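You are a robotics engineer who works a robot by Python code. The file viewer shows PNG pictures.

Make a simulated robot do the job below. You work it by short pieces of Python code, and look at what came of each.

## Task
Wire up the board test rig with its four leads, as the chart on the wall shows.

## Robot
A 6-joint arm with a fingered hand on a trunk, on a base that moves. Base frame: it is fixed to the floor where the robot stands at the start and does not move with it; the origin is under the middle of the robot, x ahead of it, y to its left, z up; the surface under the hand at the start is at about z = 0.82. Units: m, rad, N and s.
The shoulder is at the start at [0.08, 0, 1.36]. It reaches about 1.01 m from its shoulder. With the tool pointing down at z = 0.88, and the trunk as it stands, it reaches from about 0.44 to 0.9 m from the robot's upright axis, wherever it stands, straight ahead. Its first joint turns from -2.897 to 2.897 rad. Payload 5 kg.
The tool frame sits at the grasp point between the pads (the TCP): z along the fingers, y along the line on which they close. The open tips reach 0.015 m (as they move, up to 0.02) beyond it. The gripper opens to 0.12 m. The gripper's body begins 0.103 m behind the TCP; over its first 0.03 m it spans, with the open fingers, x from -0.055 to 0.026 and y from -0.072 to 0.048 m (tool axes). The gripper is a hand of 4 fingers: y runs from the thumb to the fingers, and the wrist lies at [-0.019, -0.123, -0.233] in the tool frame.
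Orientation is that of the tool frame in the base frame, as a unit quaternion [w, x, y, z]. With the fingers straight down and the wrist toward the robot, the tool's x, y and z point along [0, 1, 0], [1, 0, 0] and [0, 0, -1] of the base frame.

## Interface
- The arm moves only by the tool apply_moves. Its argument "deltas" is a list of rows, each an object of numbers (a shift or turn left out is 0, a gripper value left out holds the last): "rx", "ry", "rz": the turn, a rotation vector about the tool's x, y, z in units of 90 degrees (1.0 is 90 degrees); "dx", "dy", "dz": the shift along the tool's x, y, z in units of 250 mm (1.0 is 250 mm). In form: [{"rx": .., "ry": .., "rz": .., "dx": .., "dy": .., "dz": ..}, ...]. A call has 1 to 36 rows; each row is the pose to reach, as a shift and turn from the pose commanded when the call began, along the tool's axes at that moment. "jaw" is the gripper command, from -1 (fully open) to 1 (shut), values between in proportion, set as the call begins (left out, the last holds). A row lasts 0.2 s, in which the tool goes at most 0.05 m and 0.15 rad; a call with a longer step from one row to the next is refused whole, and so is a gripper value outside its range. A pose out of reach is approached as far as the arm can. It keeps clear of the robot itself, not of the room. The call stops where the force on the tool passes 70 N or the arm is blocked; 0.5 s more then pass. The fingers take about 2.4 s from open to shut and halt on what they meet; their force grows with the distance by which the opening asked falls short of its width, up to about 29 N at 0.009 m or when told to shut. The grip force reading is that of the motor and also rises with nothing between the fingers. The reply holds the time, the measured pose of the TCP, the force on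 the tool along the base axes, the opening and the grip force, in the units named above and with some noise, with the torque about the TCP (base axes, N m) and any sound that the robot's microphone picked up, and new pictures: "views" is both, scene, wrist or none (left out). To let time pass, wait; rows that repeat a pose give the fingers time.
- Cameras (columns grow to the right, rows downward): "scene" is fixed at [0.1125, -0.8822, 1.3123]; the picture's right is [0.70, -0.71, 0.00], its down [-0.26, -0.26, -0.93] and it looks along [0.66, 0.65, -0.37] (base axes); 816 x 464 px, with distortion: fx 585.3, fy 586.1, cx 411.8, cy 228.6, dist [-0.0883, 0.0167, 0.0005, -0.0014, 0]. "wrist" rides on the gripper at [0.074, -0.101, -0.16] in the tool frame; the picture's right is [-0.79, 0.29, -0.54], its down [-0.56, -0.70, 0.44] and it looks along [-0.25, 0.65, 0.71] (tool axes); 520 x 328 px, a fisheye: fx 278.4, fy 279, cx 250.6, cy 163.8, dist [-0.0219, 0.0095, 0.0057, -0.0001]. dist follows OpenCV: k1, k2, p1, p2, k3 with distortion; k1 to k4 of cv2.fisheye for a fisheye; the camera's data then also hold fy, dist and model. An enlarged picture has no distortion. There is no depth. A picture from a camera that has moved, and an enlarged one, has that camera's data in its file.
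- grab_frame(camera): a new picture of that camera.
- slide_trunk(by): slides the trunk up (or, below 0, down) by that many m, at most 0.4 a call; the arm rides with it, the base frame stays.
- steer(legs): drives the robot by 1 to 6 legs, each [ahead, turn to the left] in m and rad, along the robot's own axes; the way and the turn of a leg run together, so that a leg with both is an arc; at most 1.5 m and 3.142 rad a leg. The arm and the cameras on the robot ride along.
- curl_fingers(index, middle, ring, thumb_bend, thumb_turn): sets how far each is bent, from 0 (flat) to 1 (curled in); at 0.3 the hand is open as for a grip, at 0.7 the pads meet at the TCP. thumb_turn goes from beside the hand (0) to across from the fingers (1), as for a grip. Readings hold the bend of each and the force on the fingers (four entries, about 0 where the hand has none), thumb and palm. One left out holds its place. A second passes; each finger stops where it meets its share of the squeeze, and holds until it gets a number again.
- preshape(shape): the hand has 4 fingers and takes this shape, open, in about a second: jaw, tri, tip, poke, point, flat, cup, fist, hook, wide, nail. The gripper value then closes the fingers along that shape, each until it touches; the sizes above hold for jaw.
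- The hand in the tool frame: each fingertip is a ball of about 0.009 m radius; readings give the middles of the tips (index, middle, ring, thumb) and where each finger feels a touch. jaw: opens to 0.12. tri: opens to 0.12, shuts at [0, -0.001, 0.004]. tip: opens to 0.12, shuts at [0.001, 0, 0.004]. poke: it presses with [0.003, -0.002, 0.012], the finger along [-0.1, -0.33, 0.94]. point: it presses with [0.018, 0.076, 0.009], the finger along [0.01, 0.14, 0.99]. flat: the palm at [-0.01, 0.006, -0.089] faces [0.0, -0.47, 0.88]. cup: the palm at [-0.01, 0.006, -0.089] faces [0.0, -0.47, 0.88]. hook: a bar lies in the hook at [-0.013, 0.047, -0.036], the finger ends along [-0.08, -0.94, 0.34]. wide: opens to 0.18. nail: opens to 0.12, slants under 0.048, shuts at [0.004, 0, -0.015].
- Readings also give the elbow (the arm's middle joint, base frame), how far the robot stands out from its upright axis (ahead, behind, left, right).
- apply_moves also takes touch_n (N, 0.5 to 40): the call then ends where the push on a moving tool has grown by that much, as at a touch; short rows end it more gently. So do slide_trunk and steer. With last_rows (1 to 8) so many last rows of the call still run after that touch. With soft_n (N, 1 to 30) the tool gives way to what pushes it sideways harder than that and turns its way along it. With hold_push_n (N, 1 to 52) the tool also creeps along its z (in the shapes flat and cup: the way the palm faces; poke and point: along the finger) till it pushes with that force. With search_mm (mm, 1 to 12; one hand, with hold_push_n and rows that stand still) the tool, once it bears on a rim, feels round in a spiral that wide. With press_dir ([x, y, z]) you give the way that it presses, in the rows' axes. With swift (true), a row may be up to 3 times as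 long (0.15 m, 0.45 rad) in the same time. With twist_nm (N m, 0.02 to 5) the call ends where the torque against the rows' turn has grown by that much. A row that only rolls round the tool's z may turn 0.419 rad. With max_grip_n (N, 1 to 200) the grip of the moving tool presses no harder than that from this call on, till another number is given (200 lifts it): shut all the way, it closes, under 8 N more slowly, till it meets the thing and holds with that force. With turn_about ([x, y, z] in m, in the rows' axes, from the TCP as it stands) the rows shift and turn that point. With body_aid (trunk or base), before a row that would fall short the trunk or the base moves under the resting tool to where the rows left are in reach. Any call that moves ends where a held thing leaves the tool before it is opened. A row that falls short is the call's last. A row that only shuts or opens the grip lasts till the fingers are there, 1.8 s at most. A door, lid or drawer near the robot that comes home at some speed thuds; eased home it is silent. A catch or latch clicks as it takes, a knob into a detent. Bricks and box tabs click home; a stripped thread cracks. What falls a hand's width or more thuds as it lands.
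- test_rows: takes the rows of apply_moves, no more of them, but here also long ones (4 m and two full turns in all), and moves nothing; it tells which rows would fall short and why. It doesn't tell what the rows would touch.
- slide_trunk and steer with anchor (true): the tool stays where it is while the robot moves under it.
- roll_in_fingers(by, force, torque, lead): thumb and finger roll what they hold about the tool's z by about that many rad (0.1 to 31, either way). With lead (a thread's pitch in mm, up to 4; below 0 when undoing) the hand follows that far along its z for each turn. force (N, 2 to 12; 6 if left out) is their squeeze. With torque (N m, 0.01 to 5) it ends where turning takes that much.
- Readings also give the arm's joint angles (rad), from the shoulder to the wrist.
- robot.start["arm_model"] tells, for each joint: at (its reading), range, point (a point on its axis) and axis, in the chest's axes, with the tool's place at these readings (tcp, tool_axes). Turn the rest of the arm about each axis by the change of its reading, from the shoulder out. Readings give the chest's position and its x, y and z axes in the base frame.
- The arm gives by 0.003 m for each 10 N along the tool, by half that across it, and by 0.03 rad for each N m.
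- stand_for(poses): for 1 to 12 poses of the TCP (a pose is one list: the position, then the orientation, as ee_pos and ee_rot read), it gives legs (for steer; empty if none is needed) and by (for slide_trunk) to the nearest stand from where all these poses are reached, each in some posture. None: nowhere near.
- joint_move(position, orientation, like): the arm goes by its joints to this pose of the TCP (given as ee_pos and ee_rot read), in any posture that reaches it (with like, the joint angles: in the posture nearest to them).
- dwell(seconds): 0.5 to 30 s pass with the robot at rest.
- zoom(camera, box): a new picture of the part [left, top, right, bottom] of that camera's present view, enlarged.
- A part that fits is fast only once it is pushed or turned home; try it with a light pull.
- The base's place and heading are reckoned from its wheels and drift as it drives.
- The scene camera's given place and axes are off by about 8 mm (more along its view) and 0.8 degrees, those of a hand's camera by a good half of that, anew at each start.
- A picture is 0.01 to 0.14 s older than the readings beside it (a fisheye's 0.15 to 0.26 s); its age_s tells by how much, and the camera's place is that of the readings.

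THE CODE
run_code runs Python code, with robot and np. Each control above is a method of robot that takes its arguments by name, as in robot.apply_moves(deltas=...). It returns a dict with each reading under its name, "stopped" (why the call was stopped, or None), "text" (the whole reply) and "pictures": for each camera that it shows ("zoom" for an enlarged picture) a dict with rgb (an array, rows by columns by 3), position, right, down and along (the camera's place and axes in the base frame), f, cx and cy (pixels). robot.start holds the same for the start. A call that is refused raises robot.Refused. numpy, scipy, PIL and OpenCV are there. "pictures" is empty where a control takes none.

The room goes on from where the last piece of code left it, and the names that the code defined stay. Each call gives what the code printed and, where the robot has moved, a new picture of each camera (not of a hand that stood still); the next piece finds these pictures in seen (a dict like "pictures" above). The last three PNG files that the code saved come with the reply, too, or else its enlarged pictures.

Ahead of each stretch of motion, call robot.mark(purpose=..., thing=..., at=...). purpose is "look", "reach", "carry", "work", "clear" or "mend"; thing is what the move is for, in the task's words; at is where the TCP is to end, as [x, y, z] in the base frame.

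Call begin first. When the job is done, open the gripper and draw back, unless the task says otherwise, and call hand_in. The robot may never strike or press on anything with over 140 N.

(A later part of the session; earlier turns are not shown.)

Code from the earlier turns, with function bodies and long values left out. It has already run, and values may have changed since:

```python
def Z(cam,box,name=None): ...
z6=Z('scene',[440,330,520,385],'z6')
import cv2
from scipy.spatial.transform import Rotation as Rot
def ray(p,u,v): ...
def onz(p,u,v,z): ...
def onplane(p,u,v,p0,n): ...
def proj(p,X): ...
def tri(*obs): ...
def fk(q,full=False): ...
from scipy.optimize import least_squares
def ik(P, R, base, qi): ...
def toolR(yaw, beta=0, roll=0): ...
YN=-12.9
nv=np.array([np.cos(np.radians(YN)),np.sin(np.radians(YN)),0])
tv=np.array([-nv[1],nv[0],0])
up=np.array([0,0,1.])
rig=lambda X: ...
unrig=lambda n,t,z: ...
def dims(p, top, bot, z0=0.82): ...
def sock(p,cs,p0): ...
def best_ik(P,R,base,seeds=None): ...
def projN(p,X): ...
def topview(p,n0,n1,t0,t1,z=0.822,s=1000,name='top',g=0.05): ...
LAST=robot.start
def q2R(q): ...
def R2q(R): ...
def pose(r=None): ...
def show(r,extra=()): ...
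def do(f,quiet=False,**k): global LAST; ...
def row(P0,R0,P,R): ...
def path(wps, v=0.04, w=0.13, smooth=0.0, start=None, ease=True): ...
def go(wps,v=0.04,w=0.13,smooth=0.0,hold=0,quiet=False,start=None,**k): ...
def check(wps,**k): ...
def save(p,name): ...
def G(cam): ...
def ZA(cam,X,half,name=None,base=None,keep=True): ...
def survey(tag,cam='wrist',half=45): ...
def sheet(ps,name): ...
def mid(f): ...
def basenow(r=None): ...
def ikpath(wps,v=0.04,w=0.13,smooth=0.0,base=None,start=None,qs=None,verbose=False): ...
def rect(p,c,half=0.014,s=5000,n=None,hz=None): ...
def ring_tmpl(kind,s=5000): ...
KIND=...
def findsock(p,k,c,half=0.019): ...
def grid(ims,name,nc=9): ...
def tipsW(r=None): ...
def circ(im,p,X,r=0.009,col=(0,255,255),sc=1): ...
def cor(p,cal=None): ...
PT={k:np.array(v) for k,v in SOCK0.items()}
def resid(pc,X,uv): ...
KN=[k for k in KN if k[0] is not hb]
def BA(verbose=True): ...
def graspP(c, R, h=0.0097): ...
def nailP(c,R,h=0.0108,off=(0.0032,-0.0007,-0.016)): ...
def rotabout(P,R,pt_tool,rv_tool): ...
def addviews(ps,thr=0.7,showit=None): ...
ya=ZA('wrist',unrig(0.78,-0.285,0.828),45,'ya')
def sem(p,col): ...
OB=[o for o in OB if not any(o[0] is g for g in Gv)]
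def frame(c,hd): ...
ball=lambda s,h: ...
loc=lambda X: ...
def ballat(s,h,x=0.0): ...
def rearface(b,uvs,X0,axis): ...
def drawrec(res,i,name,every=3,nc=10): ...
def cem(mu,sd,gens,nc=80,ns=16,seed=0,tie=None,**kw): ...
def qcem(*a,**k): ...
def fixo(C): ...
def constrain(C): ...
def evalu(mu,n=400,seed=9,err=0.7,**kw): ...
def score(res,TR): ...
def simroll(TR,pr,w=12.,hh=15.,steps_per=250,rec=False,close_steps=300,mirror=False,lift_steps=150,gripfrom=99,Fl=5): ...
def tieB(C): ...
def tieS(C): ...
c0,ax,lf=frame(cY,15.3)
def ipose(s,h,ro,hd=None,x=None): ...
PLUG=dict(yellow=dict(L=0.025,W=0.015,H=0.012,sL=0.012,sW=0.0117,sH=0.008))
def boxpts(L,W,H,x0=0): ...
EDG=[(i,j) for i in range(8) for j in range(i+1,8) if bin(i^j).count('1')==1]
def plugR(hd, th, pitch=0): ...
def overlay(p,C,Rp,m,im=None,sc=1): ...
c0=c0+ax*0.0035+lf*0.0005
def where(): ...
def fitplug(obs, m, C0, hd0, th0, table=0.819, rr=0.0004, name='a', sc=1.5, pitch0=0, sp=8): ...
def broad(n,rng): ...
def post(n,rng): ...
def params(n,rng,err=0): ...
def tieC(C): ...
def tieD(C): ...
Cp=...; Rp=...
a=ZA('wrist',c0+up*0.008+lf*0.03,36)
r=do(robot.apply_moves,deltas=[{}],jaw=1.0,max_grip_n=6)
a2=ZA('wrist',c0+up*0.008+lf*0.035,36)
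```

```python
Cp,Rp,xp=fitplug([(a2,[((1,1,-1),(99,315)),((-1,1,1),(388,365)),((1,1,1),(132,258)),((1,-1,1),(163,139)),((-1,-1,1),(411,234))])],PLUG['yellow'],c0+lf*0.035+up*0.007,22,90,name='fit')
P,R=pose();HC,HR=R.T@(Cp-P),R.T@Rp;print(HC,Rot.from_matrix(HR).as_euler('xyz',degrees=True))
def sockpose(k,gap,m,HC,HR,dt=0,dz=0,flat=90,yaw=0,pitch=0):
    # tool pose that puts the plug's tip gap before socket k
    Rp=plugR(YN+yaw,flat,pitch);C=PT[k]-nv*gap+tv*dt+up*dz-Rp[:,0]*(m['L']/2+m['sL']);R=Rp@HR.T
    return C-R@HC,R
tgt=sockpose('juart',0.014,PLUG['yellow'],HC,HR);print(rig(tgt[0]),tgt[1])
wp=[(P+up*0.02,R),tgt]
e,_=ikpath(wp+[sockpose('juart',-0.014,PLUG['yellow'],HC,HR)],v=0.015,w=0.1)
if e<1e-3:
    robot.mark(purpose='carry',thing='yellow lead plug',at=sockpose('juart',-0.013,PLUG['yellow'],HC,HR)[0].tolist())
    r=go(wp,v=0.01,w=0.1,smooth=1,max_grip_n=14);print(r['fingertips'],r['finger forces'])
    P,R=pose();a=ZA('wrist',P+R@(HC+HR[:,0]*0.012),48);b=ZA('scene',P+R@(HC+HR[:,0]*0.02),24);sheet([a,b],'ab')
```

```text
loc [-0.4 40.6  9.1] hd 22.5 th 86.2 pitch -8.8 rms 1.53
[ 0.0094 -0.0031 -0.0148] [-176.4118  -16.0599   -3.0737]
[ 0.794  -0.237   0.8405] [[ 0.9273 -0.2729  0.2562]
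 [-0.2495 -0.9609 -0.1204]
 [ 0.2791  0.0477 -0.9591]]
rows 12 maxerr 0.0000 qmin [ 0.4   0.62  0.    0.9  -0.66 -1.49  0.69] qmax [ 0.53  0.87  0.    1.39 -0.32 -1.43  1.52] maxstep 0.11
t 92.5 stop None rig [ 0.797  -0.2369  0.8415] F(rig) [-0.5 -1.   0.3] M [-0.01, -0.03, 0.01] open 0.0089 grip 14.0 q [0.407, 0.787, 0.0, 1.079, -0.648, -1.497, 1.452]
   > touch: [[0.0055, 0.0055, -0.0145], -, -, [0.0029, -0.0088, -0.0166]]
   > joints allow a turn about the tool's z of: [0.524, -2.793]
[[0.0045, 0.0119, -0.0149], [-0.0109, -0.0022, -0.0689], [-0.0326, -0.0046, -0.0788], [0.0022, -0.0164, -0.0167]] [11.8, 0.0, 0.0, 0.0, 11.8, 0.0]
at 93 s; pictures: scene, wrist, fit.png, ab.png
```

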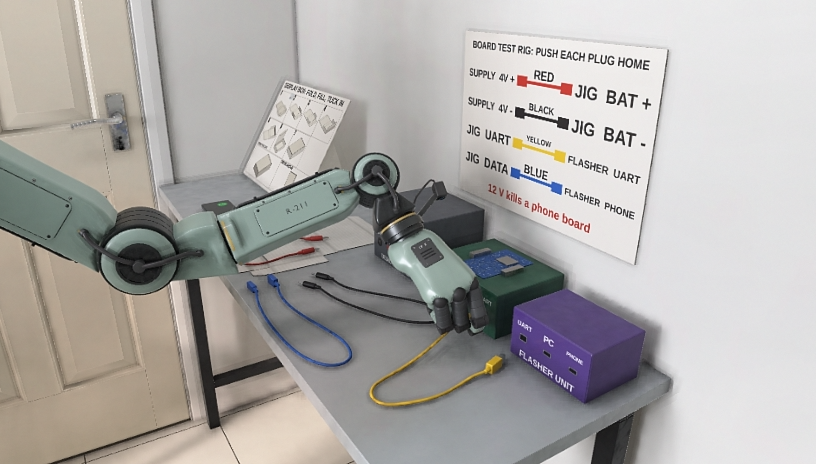

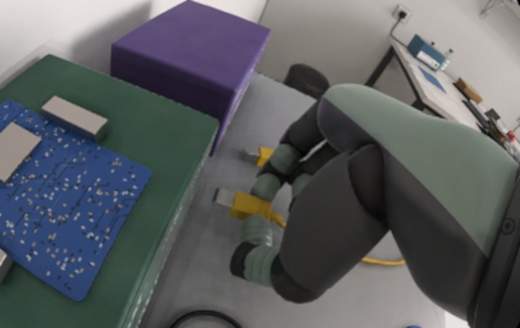

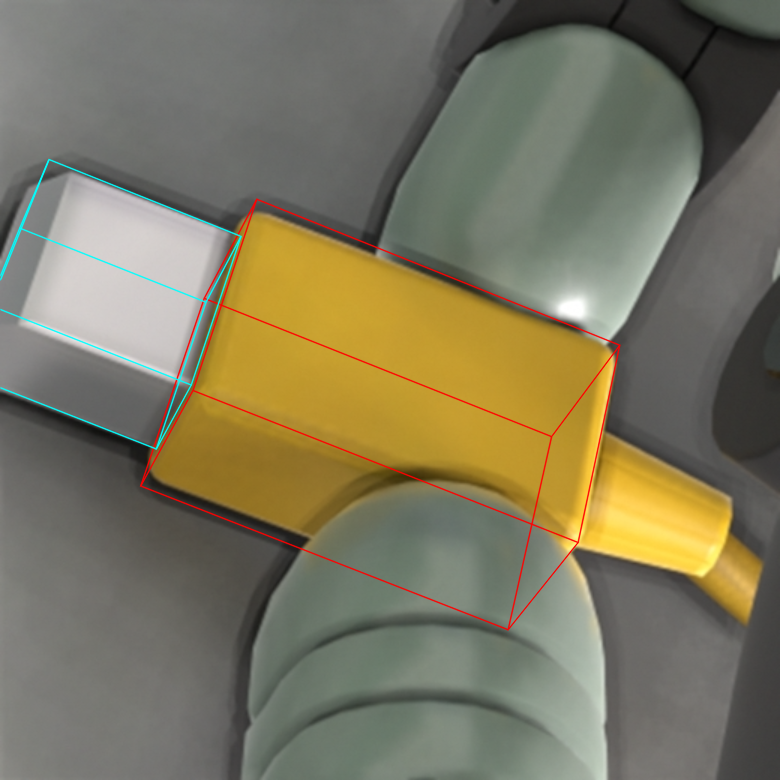

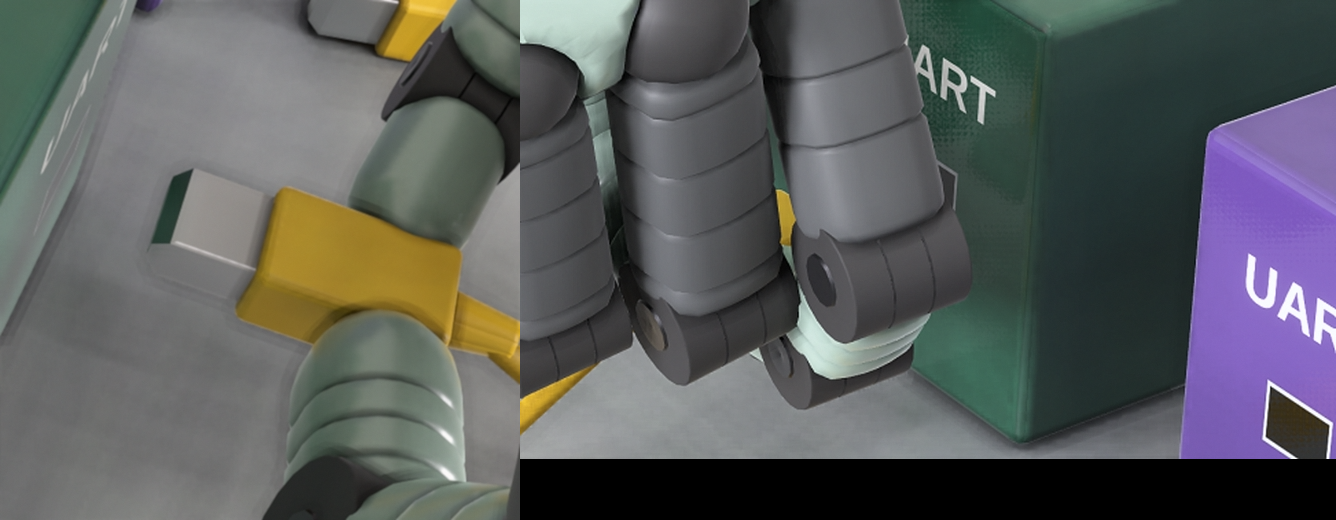

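```python
def crop(p,box,sc):
    x0,y0,x1,y1=box;q=dict(p);im=p['rgb'][y0:y1,x0:x1];q['rgb']=cv2.resize(im,None,fx=sc,fy=sc,interpolation=cv2.INTER_CUBIC)
    q['f']=p['f']*sc;q['cx']=(p['cx']-x0+0.5)*sc-0.5;q['cy']=(p['cy']-y0+0.5)*sc-0.5;return q
ya2=crop(ya,(170,20,410,200),3.5);zs2=crop(z6,(410,170,610,370),3.15)
save(ya2,'c1');save(zs2,'c2')
P,R=pose();h=ZA('wrist',P+R@(HC+HR[:,0]*0.006),38);h=crop(h,(0,0,520,520),1.7);save(h,'c3')
```

```text
at 93 s; pictures: c1.png, c2.png, c3.png
```

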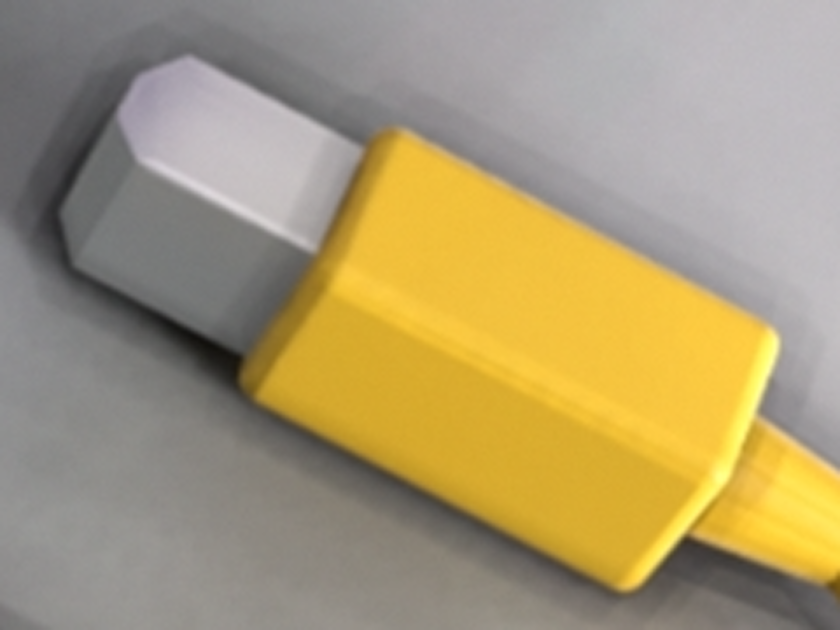

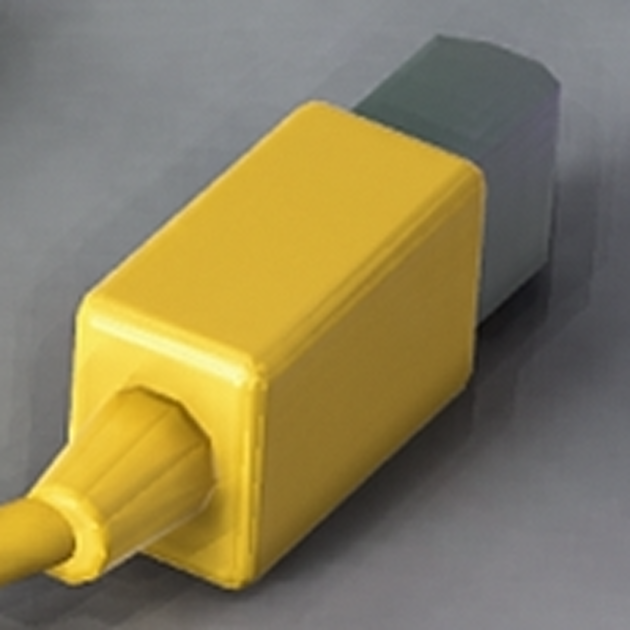

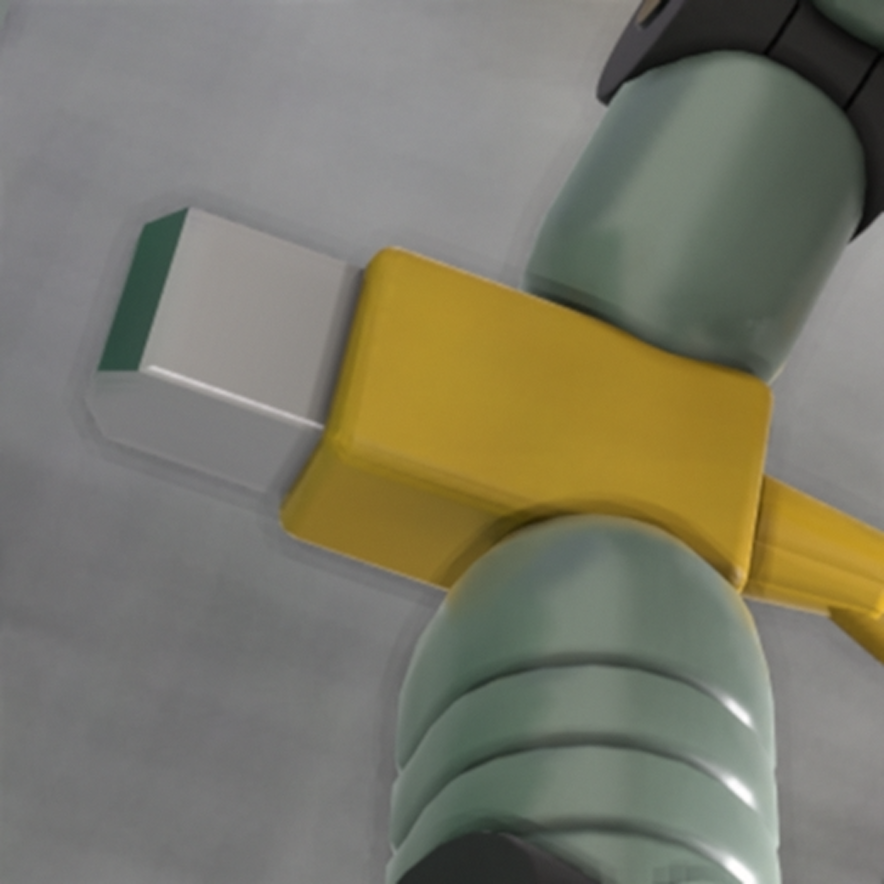

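```python
def contour_pts(p,col,step=6):
    im=p['rgb'].astype(np.float32)
    if col=='yellow': g=(im[...,0]+im[...,1])/2-im[...,2];thr=0.5*np.percentile(g[g>40],35)
    elif col=='blue': g=im[...,2]-(im[...,0]+im[...,1])/2;thr=0.5*np.percentile(g[g>30],35)
    elif col=='red': g=im[...,0]-(im[...,1]+im[...,2])/2;thr=0.5*np.percentile(g[g>35],35)
    m=(cv2.GaussianBlur(g,(0,0),1)>thr).astype(np.uint8)
    cs,_=cv2.findContours(m,cv2.RETR_EXTERNAL,cv2.CHAIN_APPROX_NONE)
    P_=np.vstack([c[:,0] for c in cs if len(c)>80])[::step].astype(float);H,Wd=m.shape
    return P_[(P_[:,0]>2)&(P_[:,1]>2)&(P_[:,0]<Wd-3)&(P_[:,1]<H-3)]
def rays(pc,UV):
    d=np.outer((UV[:,0]-pc['cx'])/pc['f'],pc['right'])+np.outer((UV[:,1]-pc['cy'])/pc['f'],pc['down'])+pc['along']
    return d/np.linalg.norm(d,axis=1)[:,None]
def silh_box(pc,D,C,Rp,m):
    # signed distance (m, at the plug) of rays from the outline of the rounded body
    v=C-pc['position'];dist=np.linalg.norm(v);v=v/dist;e1=np.cross(v,[0.1,0.2,1]);e1/=np.linalg.norm(e1);e2=np.cross(v,e1);E=np.c_[e1,e2]
    B=C+boxpts(m['L']-2*m['r'],m['W']-2*m['r'],m['H']-2*m['r'])@Rp.T-pc['position'];B2=(B@E)/(B@v)[:,None]*dist;Q=(D@E)/(D@v)[:,None]*dist
    hull=B2[cv2.convexHull((B2*1e4).astype(np.float32),returnPoints=False)[:,0]];A=hull;Bn=np.roll(hull,-1,0);ab=Bn-A
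    t=(((Q[:,None]-A)*ab).sum(2)/(ab*ab).sum(1)).clip(0,1);dd=np.linalg.norm(Q[:,None]-A-t[...,None]*ab,axis=2).min(1)
    cr=ab[:,0]*(Q[:,None,1]-A[:,1])-ab[:,1]*(Q[:,None,0]-A[:,0]);ins=(cr>=0).all(1)|(cr<=0).all(1)
    return np.where(ins,-dd,dd)-m['r']
def shellpt(m,kind,sy,sz):
    if kind=='sh': return np.array([m['L']/2+m['sS'],sy*m['sW']/2,sz*m['sH']/2])
    if kind=='tip': return np.array([m['L']/2+m['sL'],sy*(m['sW']/2-m['cW']),sz*(m['sH']/2-m['cH'])])
def plugres(V,C,Rp,m):
    out=[]
    for pc,D,feats in V:
        if len(D): out+=list(silh_box(pc,D,C,Rp,m)/0.00025)
        for kind,sy,sz,uv in feats:
            if kind=='edge':
                o,d=ray(pc,*uv);n_=np.cross(d,Rp[:,0]);out.append((C+Rp@shellpt(m,'sh',sy,sz)-o)@n_/np.linalg.norm(n_)/0.00012)
            else: out+=list(resid(pc,C+Rp@shellpt(m,kind,sy,sz),uv)/0.00015)
    return out
def draw2(p,C,Rp,m,pts=None):
    pc=cor(p);im=p['rgb'].copy();L_=lambda A,B,col:cv2.line(im,*[tuple(np.round(proj(pc,C+Rp@X)*8).astype(int)) for X in (A,B)],col,1,cv2.LINE_AA,3)
    B=boxpts(m['L'],m['W'],m['H'])
    for i,j in EDG: L_(B[i],B[j],(255,0,0))
    S_=[(1,1),(1,-1),(-1,-1),(-1,1)]
    for i,s in enumerate(S_):
        s2=S_[(i+1)%4];a_=shellpt(m,'sh',*s);L_(a_,a_*[0,1,1]+[m['L']/2,0,0],(0,255,255));L_(a_,shellpt(m,'tip',*s),(0,255,255));L_(a_,shellpt(m,'sh',*s2),(0,255,255));L_(shellpt(m,'tip',*s),shellpt(m,'tip',*s2),(0,255,255))
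    if pts is not None:
        for u,v in pts: cv2.circle(im,(int(u),int(v)),2,(0,255,0),-1)
    return dict(rgb=im)
def fit2(obs,m,col,C0,R0,free=(),prior=None,name='fit',gate=(0.0015,0.0007,0.0004),drop=None):
    m=dict(m);x=np.r_[C0,0,0,0,[m[k] for k in free]];UV=[contour_pts(p,col) for p,_ in obs];PC=[cor(p) for p,_ in obs]
    if drop: UV=[u[[not drop(i,*q) for q in u]] for i,u in enumerate(UV)]
    un=lambda x:(x[:3],R0@Rot.from_rotvec(x[3:6]).as_matrix(),{**m,**dict(zip(free,x[6:]))})
    for g in gate:
        keep=[np.abs(silh_box(pc,rays(pc,u),*un(x)))<g for pc,u in zip(PC,UV)]
        V=[(pc,rays(pc,u[k_]),f_) for pc,u,k_,(_,f_) in zip(PC,UV,keep,obs)]
        def f(x):
            C,Rp,mm=un(x);return np.array(plugres(V,C,Rp,mm)+(prior(C,Rp,mm) if prior else []))
        s=least_squares(f,x,x_scale=[.001]*3+[0.02]*3+[0.001]*len(free),loss='soft_l1');x=s.x
    C,Rp,mm=un(x);sd=np.sqrt(np.diag(np.linalg.pinv(s.jac.T@s.jac)))
    print('rms %.2f'%np.sqrt((s.fun**2).mean()),'sd mm',(sd[:3]*1000).round(1),'deg',np.degrees(sd[3:6]).round(1),{k:round(mm[k]*1000,2) for k in free})
    sheet([draw2(p,C,Rp,mm,u[k_]) for (p,_),u,k_ in zip(obs,UV,keep)],name);return C,Rp,mm
def angles(Rp):
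    a_=Rp[:,0];return 'yaw(rig) %.1f pitch %.1f left side up %.1f'%(np.degrees(np.arctan2(a_@tv,a_@nv)),np.degrees(np.arcsin(a_[2])),np.degrees(np.arcsin(Rp[2,1])))
MY=dict(L=0.025,W=0.015,H=0.012,r=0.001,sW=0.0117,sH=0.008,sS=0.0105,sL=0.013,cW=0.0015,cH=0.0015)
fa=[('sh',1,1,(190,55)),('tip',1,1,(137,76)),('tip',1,-1,(117,114)),('sh',1,-1,(138,159)),('tip',-1,-1,(59,216)),('sh',-1,-1,(71,265)),('edge',1,1,(362,147)),('edge',1,-1,(316,250)),('edge',-1,-1,(243,357))]
fs=[('sh',1,-1,(438,34)),('sh',1,1,(560,84)),('sh',-1,1,(548,262)),('edge',-1,1,(477,326)),('edge',1,-1,(354,108))]
C,Rp,MY=fit2([(ya2,fa),(zs2,fs)],MY,'yellow',np.array([0.6996,-0.4804,0.8268]),plugR(7,0),free=('L','W','H','r','sW','sH','sS','sL','cW','cH'),name='c1');print(C,angles(Rp))
fh=[('sh',-1,1,(188,207)),('tip',-1,1,(144,225)),('tip',1,1,(97,371)),('sh',1,1,(140,370)),('sh',1,-1,(108,440)),('edge',-1,1,(362,270)),('edge',1,1,(323,428))]
P,R=pose()
def handprior(ymid):
    P,R=pose();return lambda C,Rp,m:[((R.T@(C-P))[1]-ymid)/0.0008]
C,Rp,_=fit2([(h,fh)],MY,'yellow',P+R@HC,R@HR,name='c2');print(R.T@(C-P),angles(Rp),rig(C+Rp[:,0]*(MY['L']/2+MY['sL']))-rig(PT['juart']))
C,Rp,_=fit2([(h,fh)],MY,'yellow',C,Rp,name='c2',prior=handprior(-0.0024));print(R.T@(C-P),angles(Rp),rig(C+Rp[:,0]*(MY['L']/2+MY['sL']))-rig(PT['juart']))
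```

```text
rms 0.61 sd mm [0.1 0.  0. ] deg [0.3 0.1 0.2] {'L': np.float64(26.06), 'W': np.float64(14.47), 'H': np.float64(11.48), 'r': np.float64(0.92), 'sW': np.float64(12.15), 'sH': np.float64(7.66), 'sS': np.float64(12.02), 'sL': np.float64(14.24), 'cW': np.float64(0.51), 'cH': np.float64(2.37)}
[ 0.6986 -0.4805  0.827 ] yaw(rig) 20.1 pitch -0.7 left side up 89.2
rms 0.87 sd mm [0.2 0.5 0.7] deg [1.1 0.8 0.6] {}
[ 0.0067 -0.0009 -0.0087] yaw(rig) 1.7 pitch -4.0 left side up 2.3 [-0.0103 -0.0016 -0.0074]
rms 1.22 sd mm [0.1 0.3 0.5] deg [1.4 1.1 0.8] {}
[ 0.0077 -0.0028 -0.0106] yaw(rig) -1.1 pitch -5.4 left side up 3.0 [-0.0098 -0.001  -0.0061]
at 93 s; pictures: c1.png, c2.png
```

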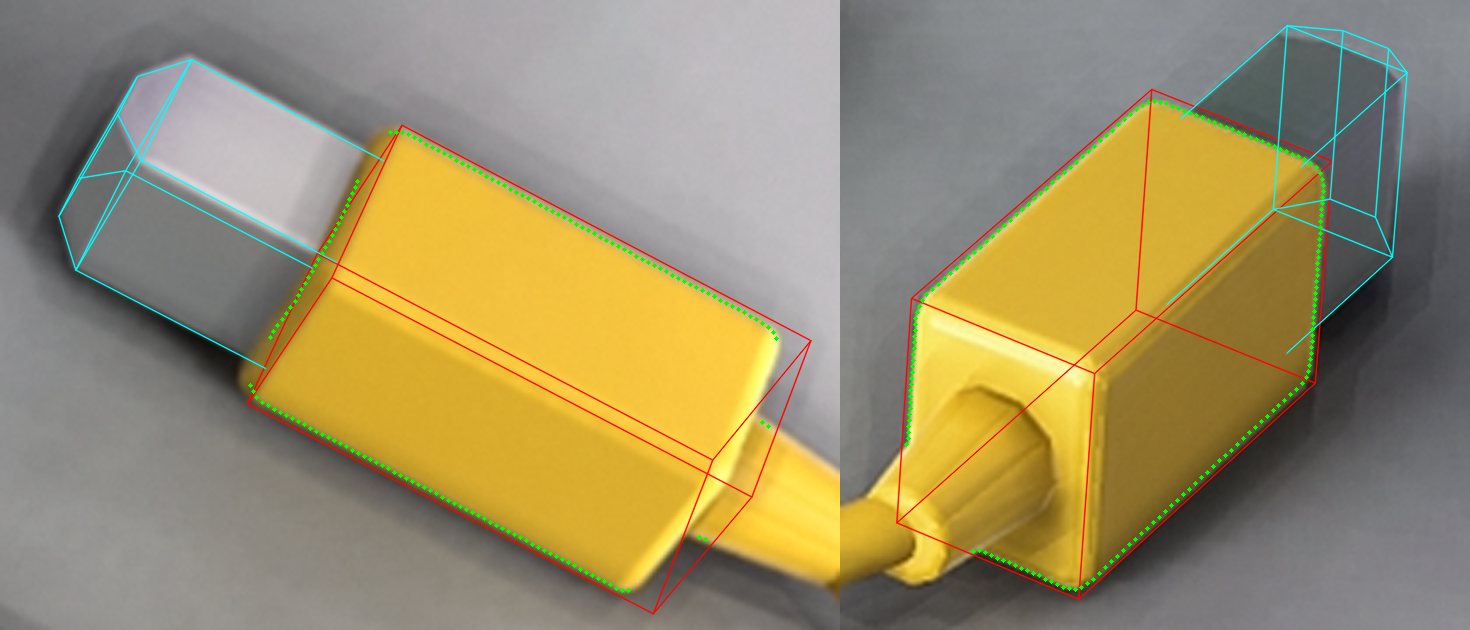

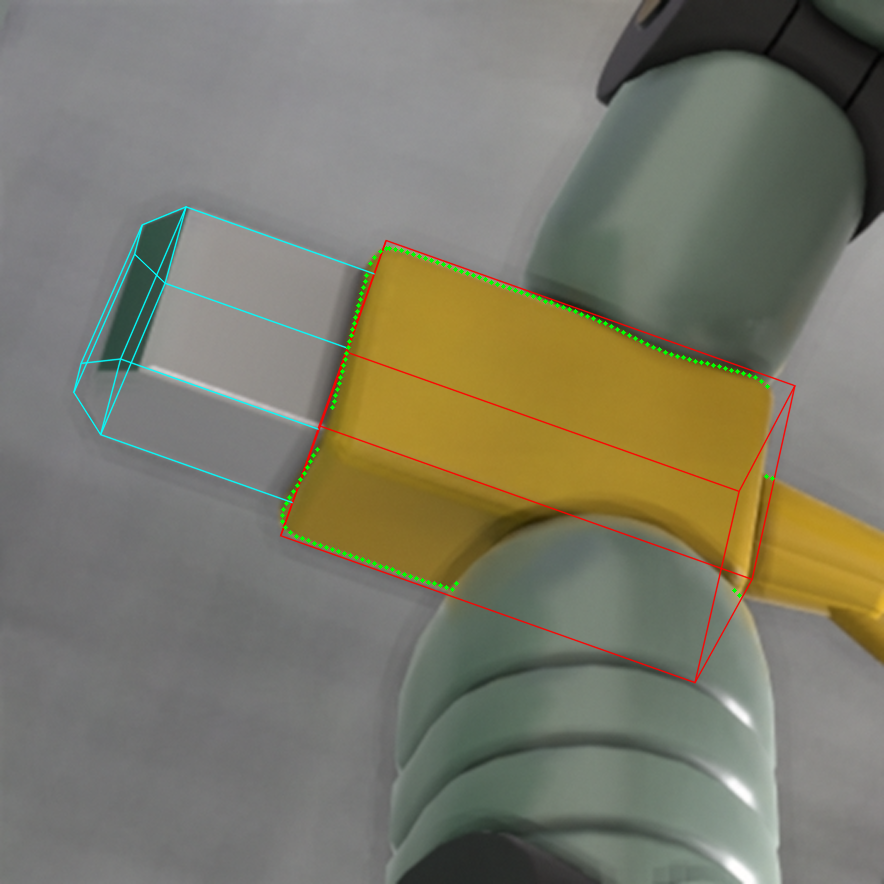

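```python
def contour_pts(p,col,step=6):
    im=cv2.GaussianBlur(p['rgb'].astype(np.float32),(0,0),1);s_=im.sum(2)/3+12
    if col=='yellow': g=((im[...,0]+im[...,1])/2-im[...,2])/s_;thr=0.42
    elif col=='blue': g=(im[...,2]-(im[...,0]+im[...,1])/2)/s_;thr=0.36
    elif col=='red': g=(im[...,0]-(im[...,1]+im[...,2])/2)/s_;thr=0.55
    m=(g>thr).astype(np.uint8)
    cs,_=cv2.findContours(m,cv2.RETR_EXTERNAL,cv2.CHAIN_APPROX_NONE)
    P_=np.vstack([c[:,0] for c in cs if len(c)>80])[::step].astype(float);H,Wd=m.shape
    return P_[(P_[:,0]>2)&(P_[:,1]>2)&(P_[:,0]<Wd-3)&(P_[:,1]<H-3)]
def fit2(obs,m,col,C0,R0,free=(),prior=None,name='fit',gate=(0.0018,0.0008,0.0004),drop=None,off=0.001):
    m=dict(m);nv_=len(obs)-1;x=np.r_[C0,0,0,0,[m[k] for k in free],np.zeros(3*nv_)];UV=[contour_pts(p,col) for p,_ in obs];PC=[cor(p) for p,_ in obs];nf=len(free)
    if drop: UV=[u[[not drop(i,*q) for q in u]] for i,u in enumerate(UV)]
    un=lambda x:(x[:3],R0@Rot.from_rotvec(x[3:6]).as_matrix(),{**m,**dict(zip(free,x[6:6+nf]))})
    offs=lambda x:[np.zeros(3)]+list(x[6+nf:].reshape(-1,3))
    for g in gate:
        C,Rp,mm=un(x);keep=[np.abs(silh_box(pc,rays(pc,u),C+o,Rp,mm))<g for pc,u,o in zip(PC,UV,offs(x))]
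        V=[(pc,rays(pc,u[k_]),f_) for pc,u,k_,(_,f_) in zip(PC,UV,keep,obs)]
        def f(x):
            C,Rp,mm=un(x);out=[]
            for v,o in zip(V,offs(x)): out+=plugres([v],C+o,Rp,mm)
            return np.array(out+(prior(C,Rp,mm) if prior else [])+list(x[6+nf:]/off))
        s=least_squares(f,x,x_scale=[.001]*3+[0.02]*3+[0.001]*(nf+3*nv_),loss='soft_l1');x=s.x
    C,Rp,mm=un(x);sd=np.sqrt(np.diag(np.linalg.pinv(s.jac.T@s.jac)))
    print('rms %.2f'%np.sqrt((s.fun**2).mean()),'sd mm',(sd[:3]*1000).round(1),'deg',np.degrees(sd[3:6]).round(1),{k:float(round(mm[k]*1000,2)) for k in free},'off',x[6+nf:])
    sheet([draw2(p,C+o,Rp,mm,u[k_]) for (p,_),u,k_,o in zip(obs,UV,keep,offs(x))],name);return C,Rp,mm
MY=dict(L=0.025,W=0.015,H=0.012,r=0.001,sW=0.0117,sH=0.008,sS=0.011,sL=0.0135,cW=0.001,cH=0.002)
C,Rp,MY=fit2([(ya2,fa),(zs2,fs)],MY,'yellow',np.array([0.6996,-0.4804,0.8268]),plugR(7,0),free=('L','W','H','r','sW','sH','sS','sL','cW','cH'),name='c1',gate=(0.003,0.0015,0.0008,0.0004));print(C,angles(Rp))
C,Rp,_=fit2([(h,fh)],MY,'yellow',P+R@HC,R@HR,name='c2',gate=(0.003,0.0015,0.0008,0.0004));print(R.T@(C-P),angles(Rp),rig(C+Rp[:,0]*(MY['L']/2+MY['sL']))-rig(PT['juart']))
C,Rp,_=fit2([(h,fh)],MY,'yellow',C,Rp,name='c2',prior=handprior(-0.0024));print(R.T@(C-P),angles(Rp),rig(C+Rp[:,0]*(MY['L']/2+MY['sL']))-rig(PT['juart']))
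```

```text
rms 0.40 sd mm [0.1 0.6 0.8] deg [0.3 0.1 0.2] {'L': 24.66, 'W': 13.14, 'H': 10.29, 'r': -1.47, 'sW': 11.99, 'sH': 7.81, 'sS': 11.8, 'sL': 13.79, 'cW': 0.52, 'cH': 2.41} off [-0.0004  0.     -0.001 ]
[ 0.6997 -0.4801  0.8273] yaw(rig) 20.0 pitch -0.3 left side up 89.7
rms 0.75 sd mm [0.1 0.2 0.4] deg [1.3 0.5 0.4] {} off []
[ 0.008  -0.0027 -0.0102] yaw(rig) 0.8 pitch -2.8 left side up 2.3 [-0.0104 -0.0003 -0.0051]
rms 0.75 sd mm [0.1 0.2 0.4] deg [1.3 0.5 0.4] {} off []
[ 0.008  -0.0027 -0.0101] yaw(rig) 0.9 pitch -2.8 left side up 2.3 [-0.0105 -0.0003 -0.0051]
at 93 s; pictures: c1.png, c2.png
```

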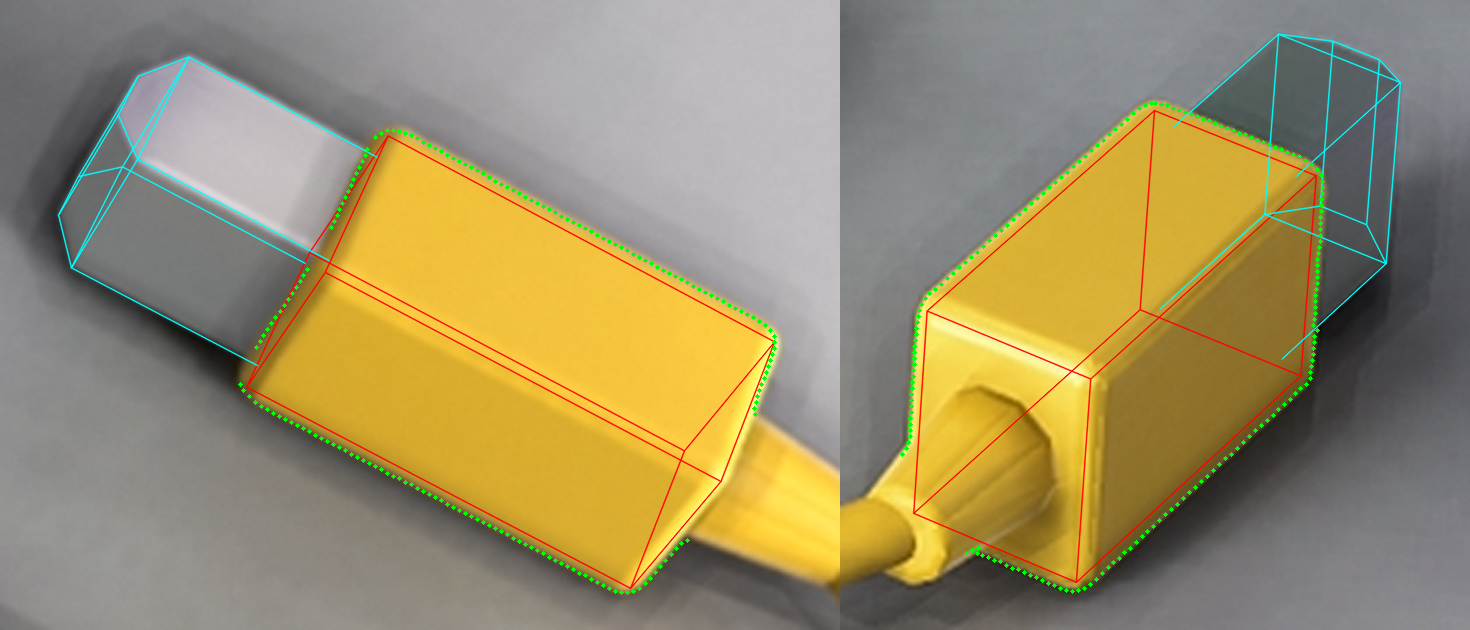

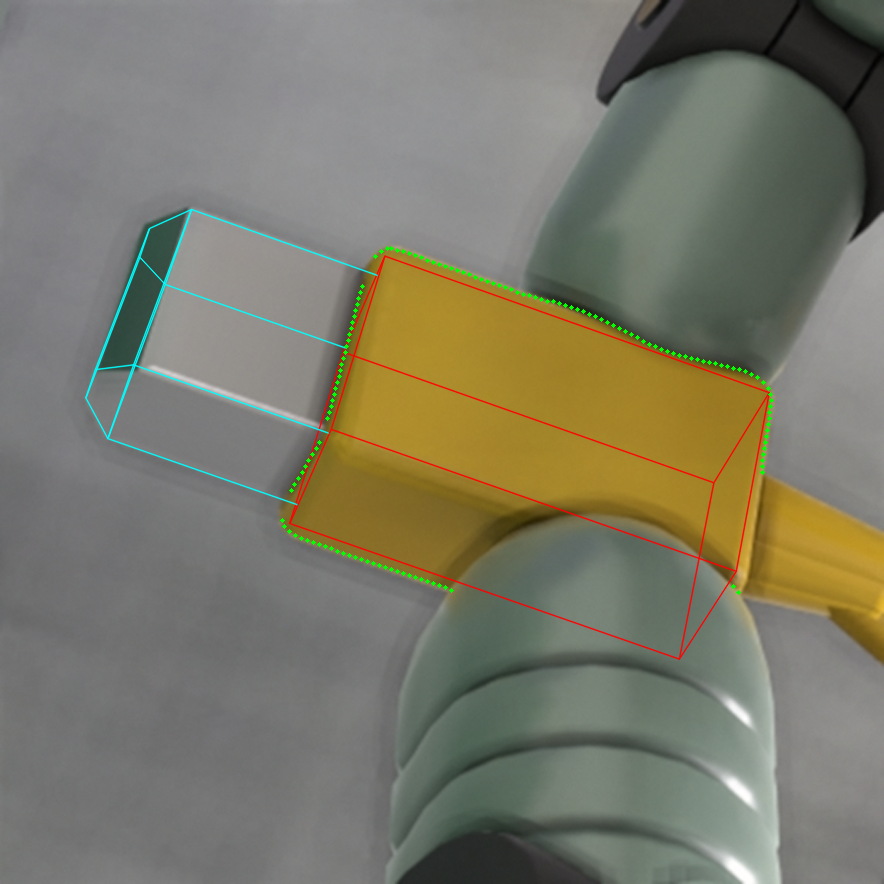

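```python
MY['r']=0.001
C,Rp,MY=fit2([(ya2,fa),(zs2,fs)],MY,'yellow',np.array([0.6996,-0.4804,0.8268]),plugR(7,0),free=('L','W','H','sW','sH','sS','sL','cW','cH'),name='c1',gate=(0.003,0.0015,0.0008,0.0004))
C,Rp,_=fit2([(h,fh)],MY,'yellow',P+R@HC,R@HR,name='c2',gate=(0.003,0.0015,0.0008,0.0004),prior=handprior(-0.0024));print(R.T@(C-P),angles(Rp),rig(C+Rp[:,0]*(MY['L']/2+MY['sL']))-rig(PT['juart']))
HC,HR=R.T@(C-P),R.T@Rp
def sockview(k,half=30,name='sv',cam='wrist'):
    p=crop(ZA(cam,PT[k]-nv*0.004,half),(0,0,520,520) if cam=='wrist' else (180,0,640,459),1.6);pc=cor(p);im=p['rgb'].copy()
    if KIND[k]=='ban': a_=np.linspace(0,2*np.pi,24);X=PT[k]+0.009*(np.outer(np.cos(a_),tv)+np.outer(np.sin(a_),up))
    else: w_,h_=np.array(KIND[k])/2+0.0003;X=np.array([PT[k]+tv*w_*i+up*h_*j for i,j in((1,1),(1,-1),(-1,-1),(-1,1))])
    for u,v in projN(pc,X): cv2.circle(im,(int(round(u)),int(round(v))),2,(255,255,0),-1)
    sheet([p,dict(rgb=im)],name);return p
sv=sockview('juart',22)
```

```text
rms 0.42 sd mm [0.1 0.5 0.7] deg [0.4 0.1 0.2] {'L': 25.61, 'W': 14.76, 'H': 11.63, 'sW': 11.93, 'sH': 7.88, 'sS': 11.46, 'sL': 13.5, 'cW': 0.54, 'cH': 2.42} off [-0.0006  0.0008  0.0005]
rms 0.87 sd mm [0.1 0.2 0.4] deg [1.8 0.5 0.3] {} off []
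[ 0.0077 -0.0022 -0.0094] yaw(rig) -1.0 pitch -5.4 left side up 1.4 [-0.0105 -0.0017 -0.0071]
at 93 s; pictures: c1.png, c2.png, sv.png
```

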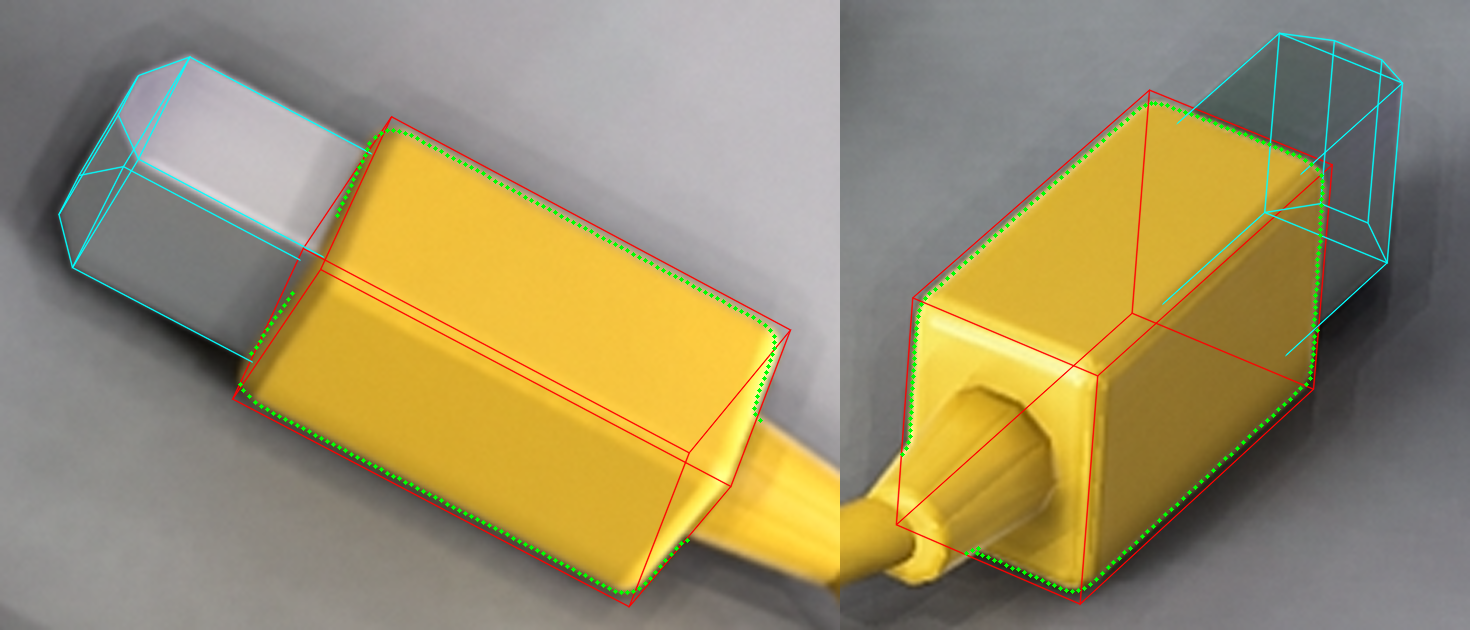

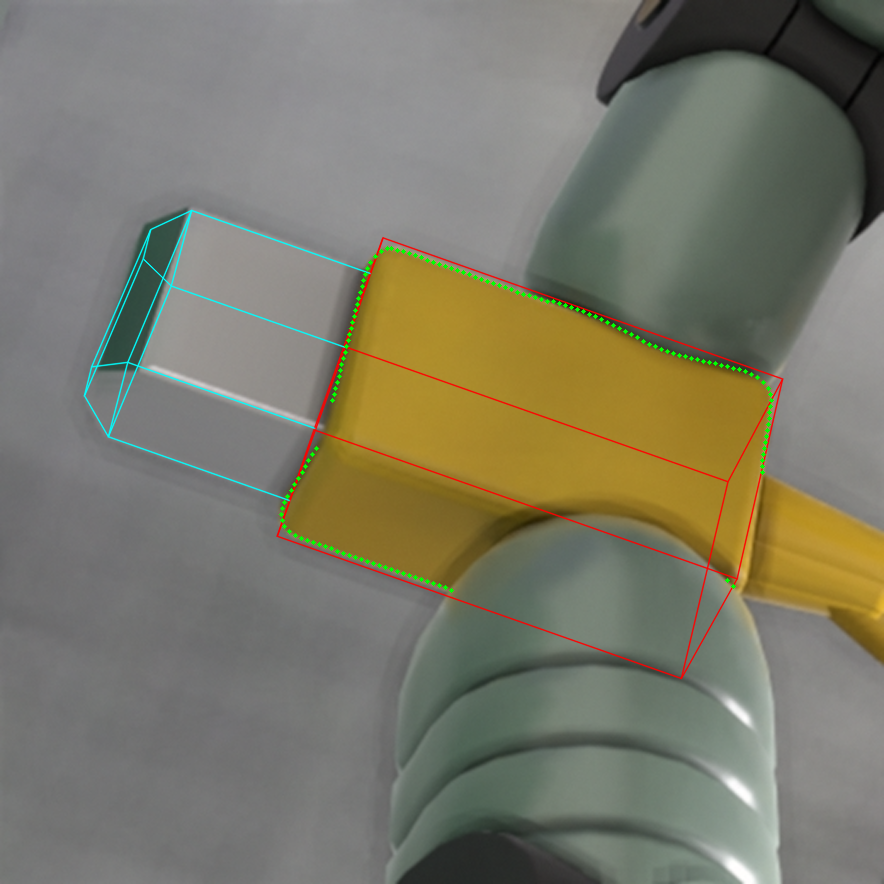

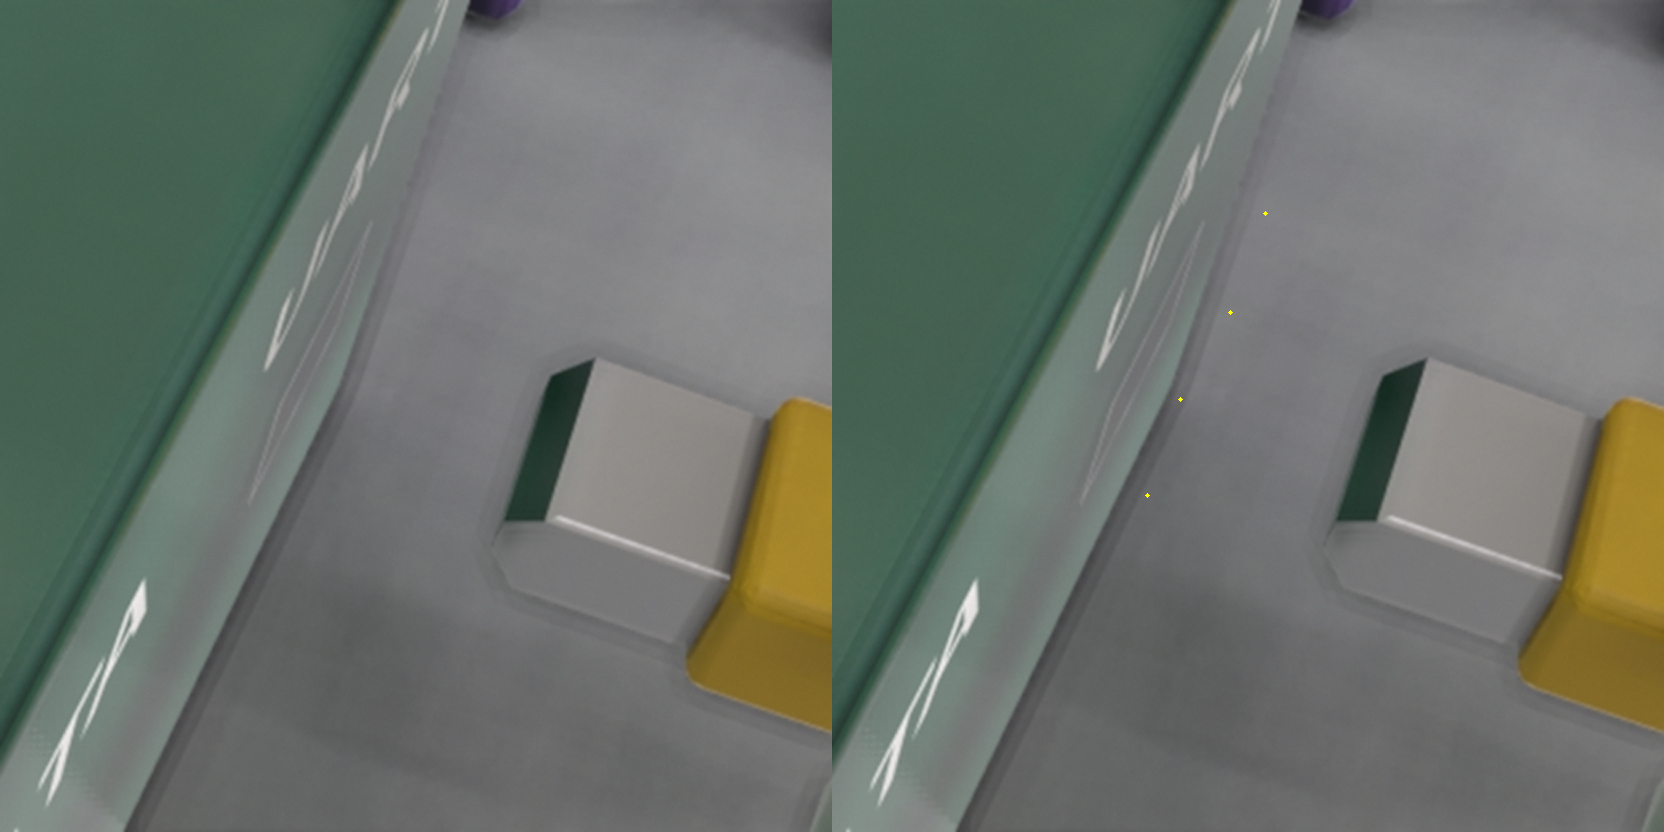

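```python
sv['cam']='wrist'
OB.append((sv,'juart',(310,363),0.0003))
KN_old=list(KN)
KN=[(p,X,uv,0.002 if p['cam']=='scene' else 0.002) for p,X,uv,s in KN_old]
BA()
print(LAST['ee_pos'],sv['position'],sv['P']+sv['R']@[0.074,-0.101,-0.16])
sv2=sockview('data',30,'sv2')
for _ in range(3):
    g=G('wrist');print(g['position'],g['along'],g['age_s'])
```

```text
scene [ 0.0071  0.0021 -0.0026 -0.0025  0.0056 -0.0085] [0.003  0.0035 0.0028 0.0037 0.0027 0.0043]
wrist [-0.0007 -0.0001  0.0017 -0.0085  0.0065  0.0009] [0.001  0.001  0.001  0.0022 0.0019 0.001 ]
rms 0.37 max 1.1 known [0.9 1.6 0.5 0.9 0.9]
batm [ 0.8394 -0.1459  0.8573] [0.0006 0.0005 0.0015]
batp [ 0.8394 -0.1039  0.8573] [0.0006 0.0005 0.0015]
data [ 0.8394 -0.192   0.8573] [0.0006 0.0005 0.0015]
fpc [ 0.8394 -0.3703  0.8573] [0.0007 0.0007 0.0015]
fuart [ 0.8394 -0.3222  0.8573] [0.0007 0.0007 0.0015]
juart [ 0.8395 -0.234   0.8571] [0.0006 0.0006 0.0015]
k1tip [0.6554 0.0738 0.8257] [0.001  0.0009 0.0014]
k2tip [0.6903 0.0936 0.8257] [0.0011 0.0009 0.0014]
phone [ 0.8393 -0.4183  0.8572] [0.0008 0.0009 0.0015]
r1boot [0.6204 0.6636 0.8268] [0.001  0.0008 0.0015]
r1tip [0.6386 0.6173 0.8255] [0.0009 0.0009 0.0013]
s12m [0.8393 0.0948 0.8575] [0.0007 0.0008 0.0015]
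s12p [0.8393 0.0569 0.8574] [0.0007 0.0007 0.0015]
s4m [0.8393 0.013  0.8574] [0.0006 0.0006 0.0015]
s4p [ 0.8393 -0.025   0.8574] [0.0006 0.0006 0.0015]
[0.724, -0.4089, 0.8415] [ 0.7789 -0.3112  1.0097] [ 0.7795 -0.3117  1.011 ]
[ 0.7789 -0.3112  1.0097] [-0.2298 -0.648  -0.7261] 0.191
[ 0.7789 -0.3112  1.0097] [-0.2298 -0.648  -0.7261] 0.191
[ 0.7789 -0.3112  1.0097] [-0.2298 -0.648  -0.7261] 0.191
at 93 s; pictures: sv2.png
```

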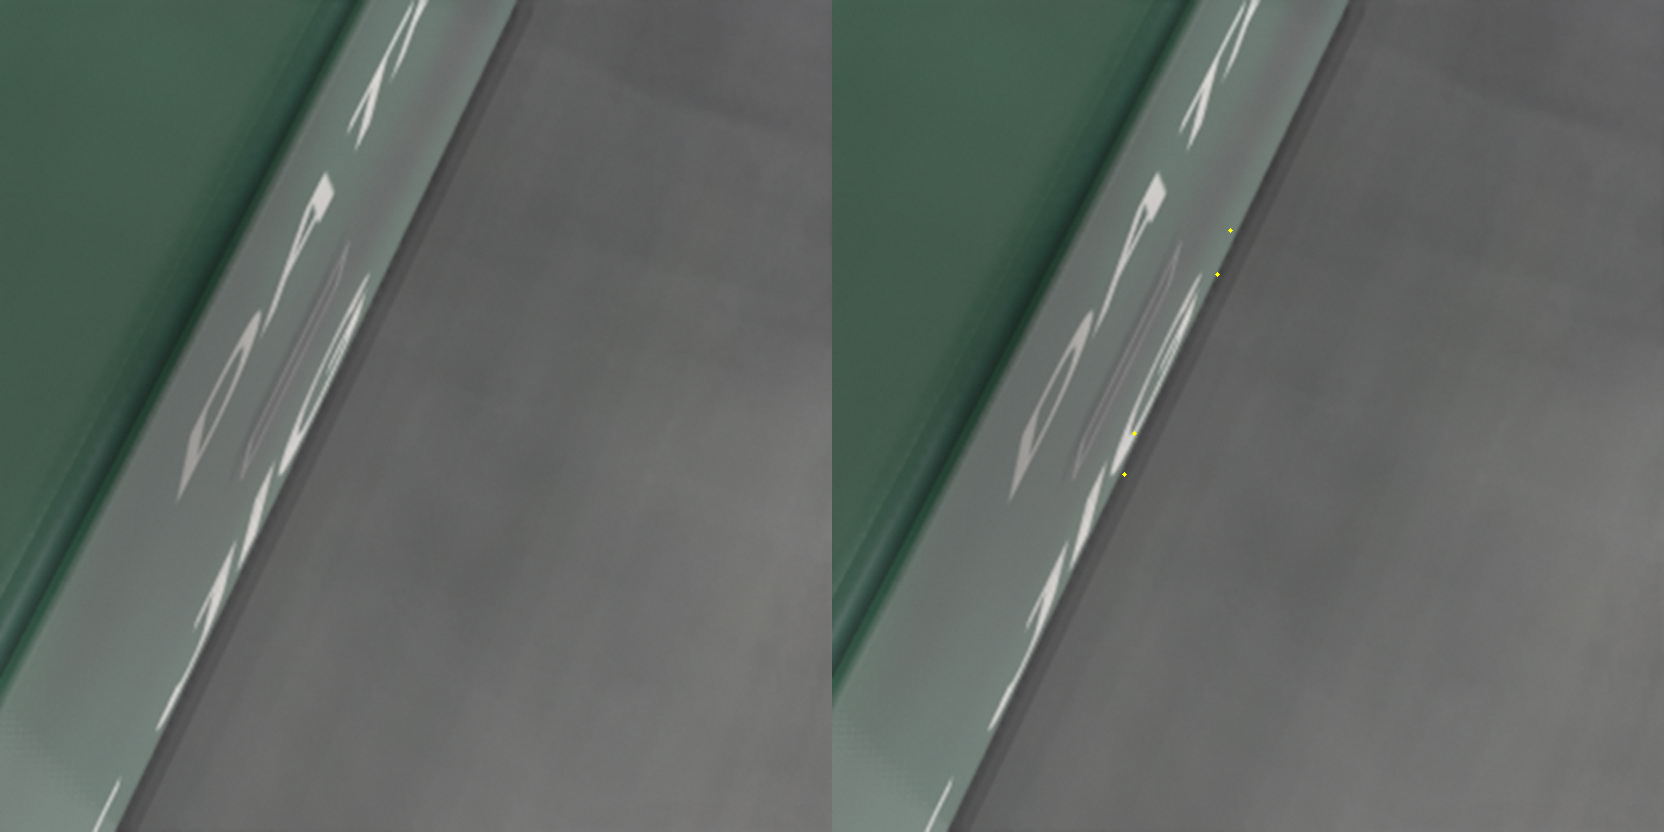

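```python
sv3=sockview('batm',34,'sv3');sv4=sockview('batp',34,'sv4')
```

```text
Traceback (most recent call last):
  File "code80", line 2, in <module>
    sv3=sockview('batm',34,'sv3');sv4=sockview('batp',34,'sv4')
                                      ~~~~~~~~^^^^^^^^^^^^^^^^^
  File "code78", line 7, in sockview
    p=crop(ZA(cam,PT[k]-nv*0.004,half),(0,0,520,520) if cam=='wrist' else (180,0,640,459),1.6);pc=cor(p);im=p['rgb'].copy()
           ~~^^^^^^^^^^^^^^^^^^^^^^^^^
  File "code12", line 7, in ZA
    p=Z(cam,[int(round(x)) for x in box],name);p['cam']=cam;p['P'],p['R']=pose();p['name']=name
  File "code1", line 9, in Z
    r=robot.zoom(camera=cam,box=box)
Refused: 354 is not a number from 0 to 328
at 93 s; pictures: sv3.png
```

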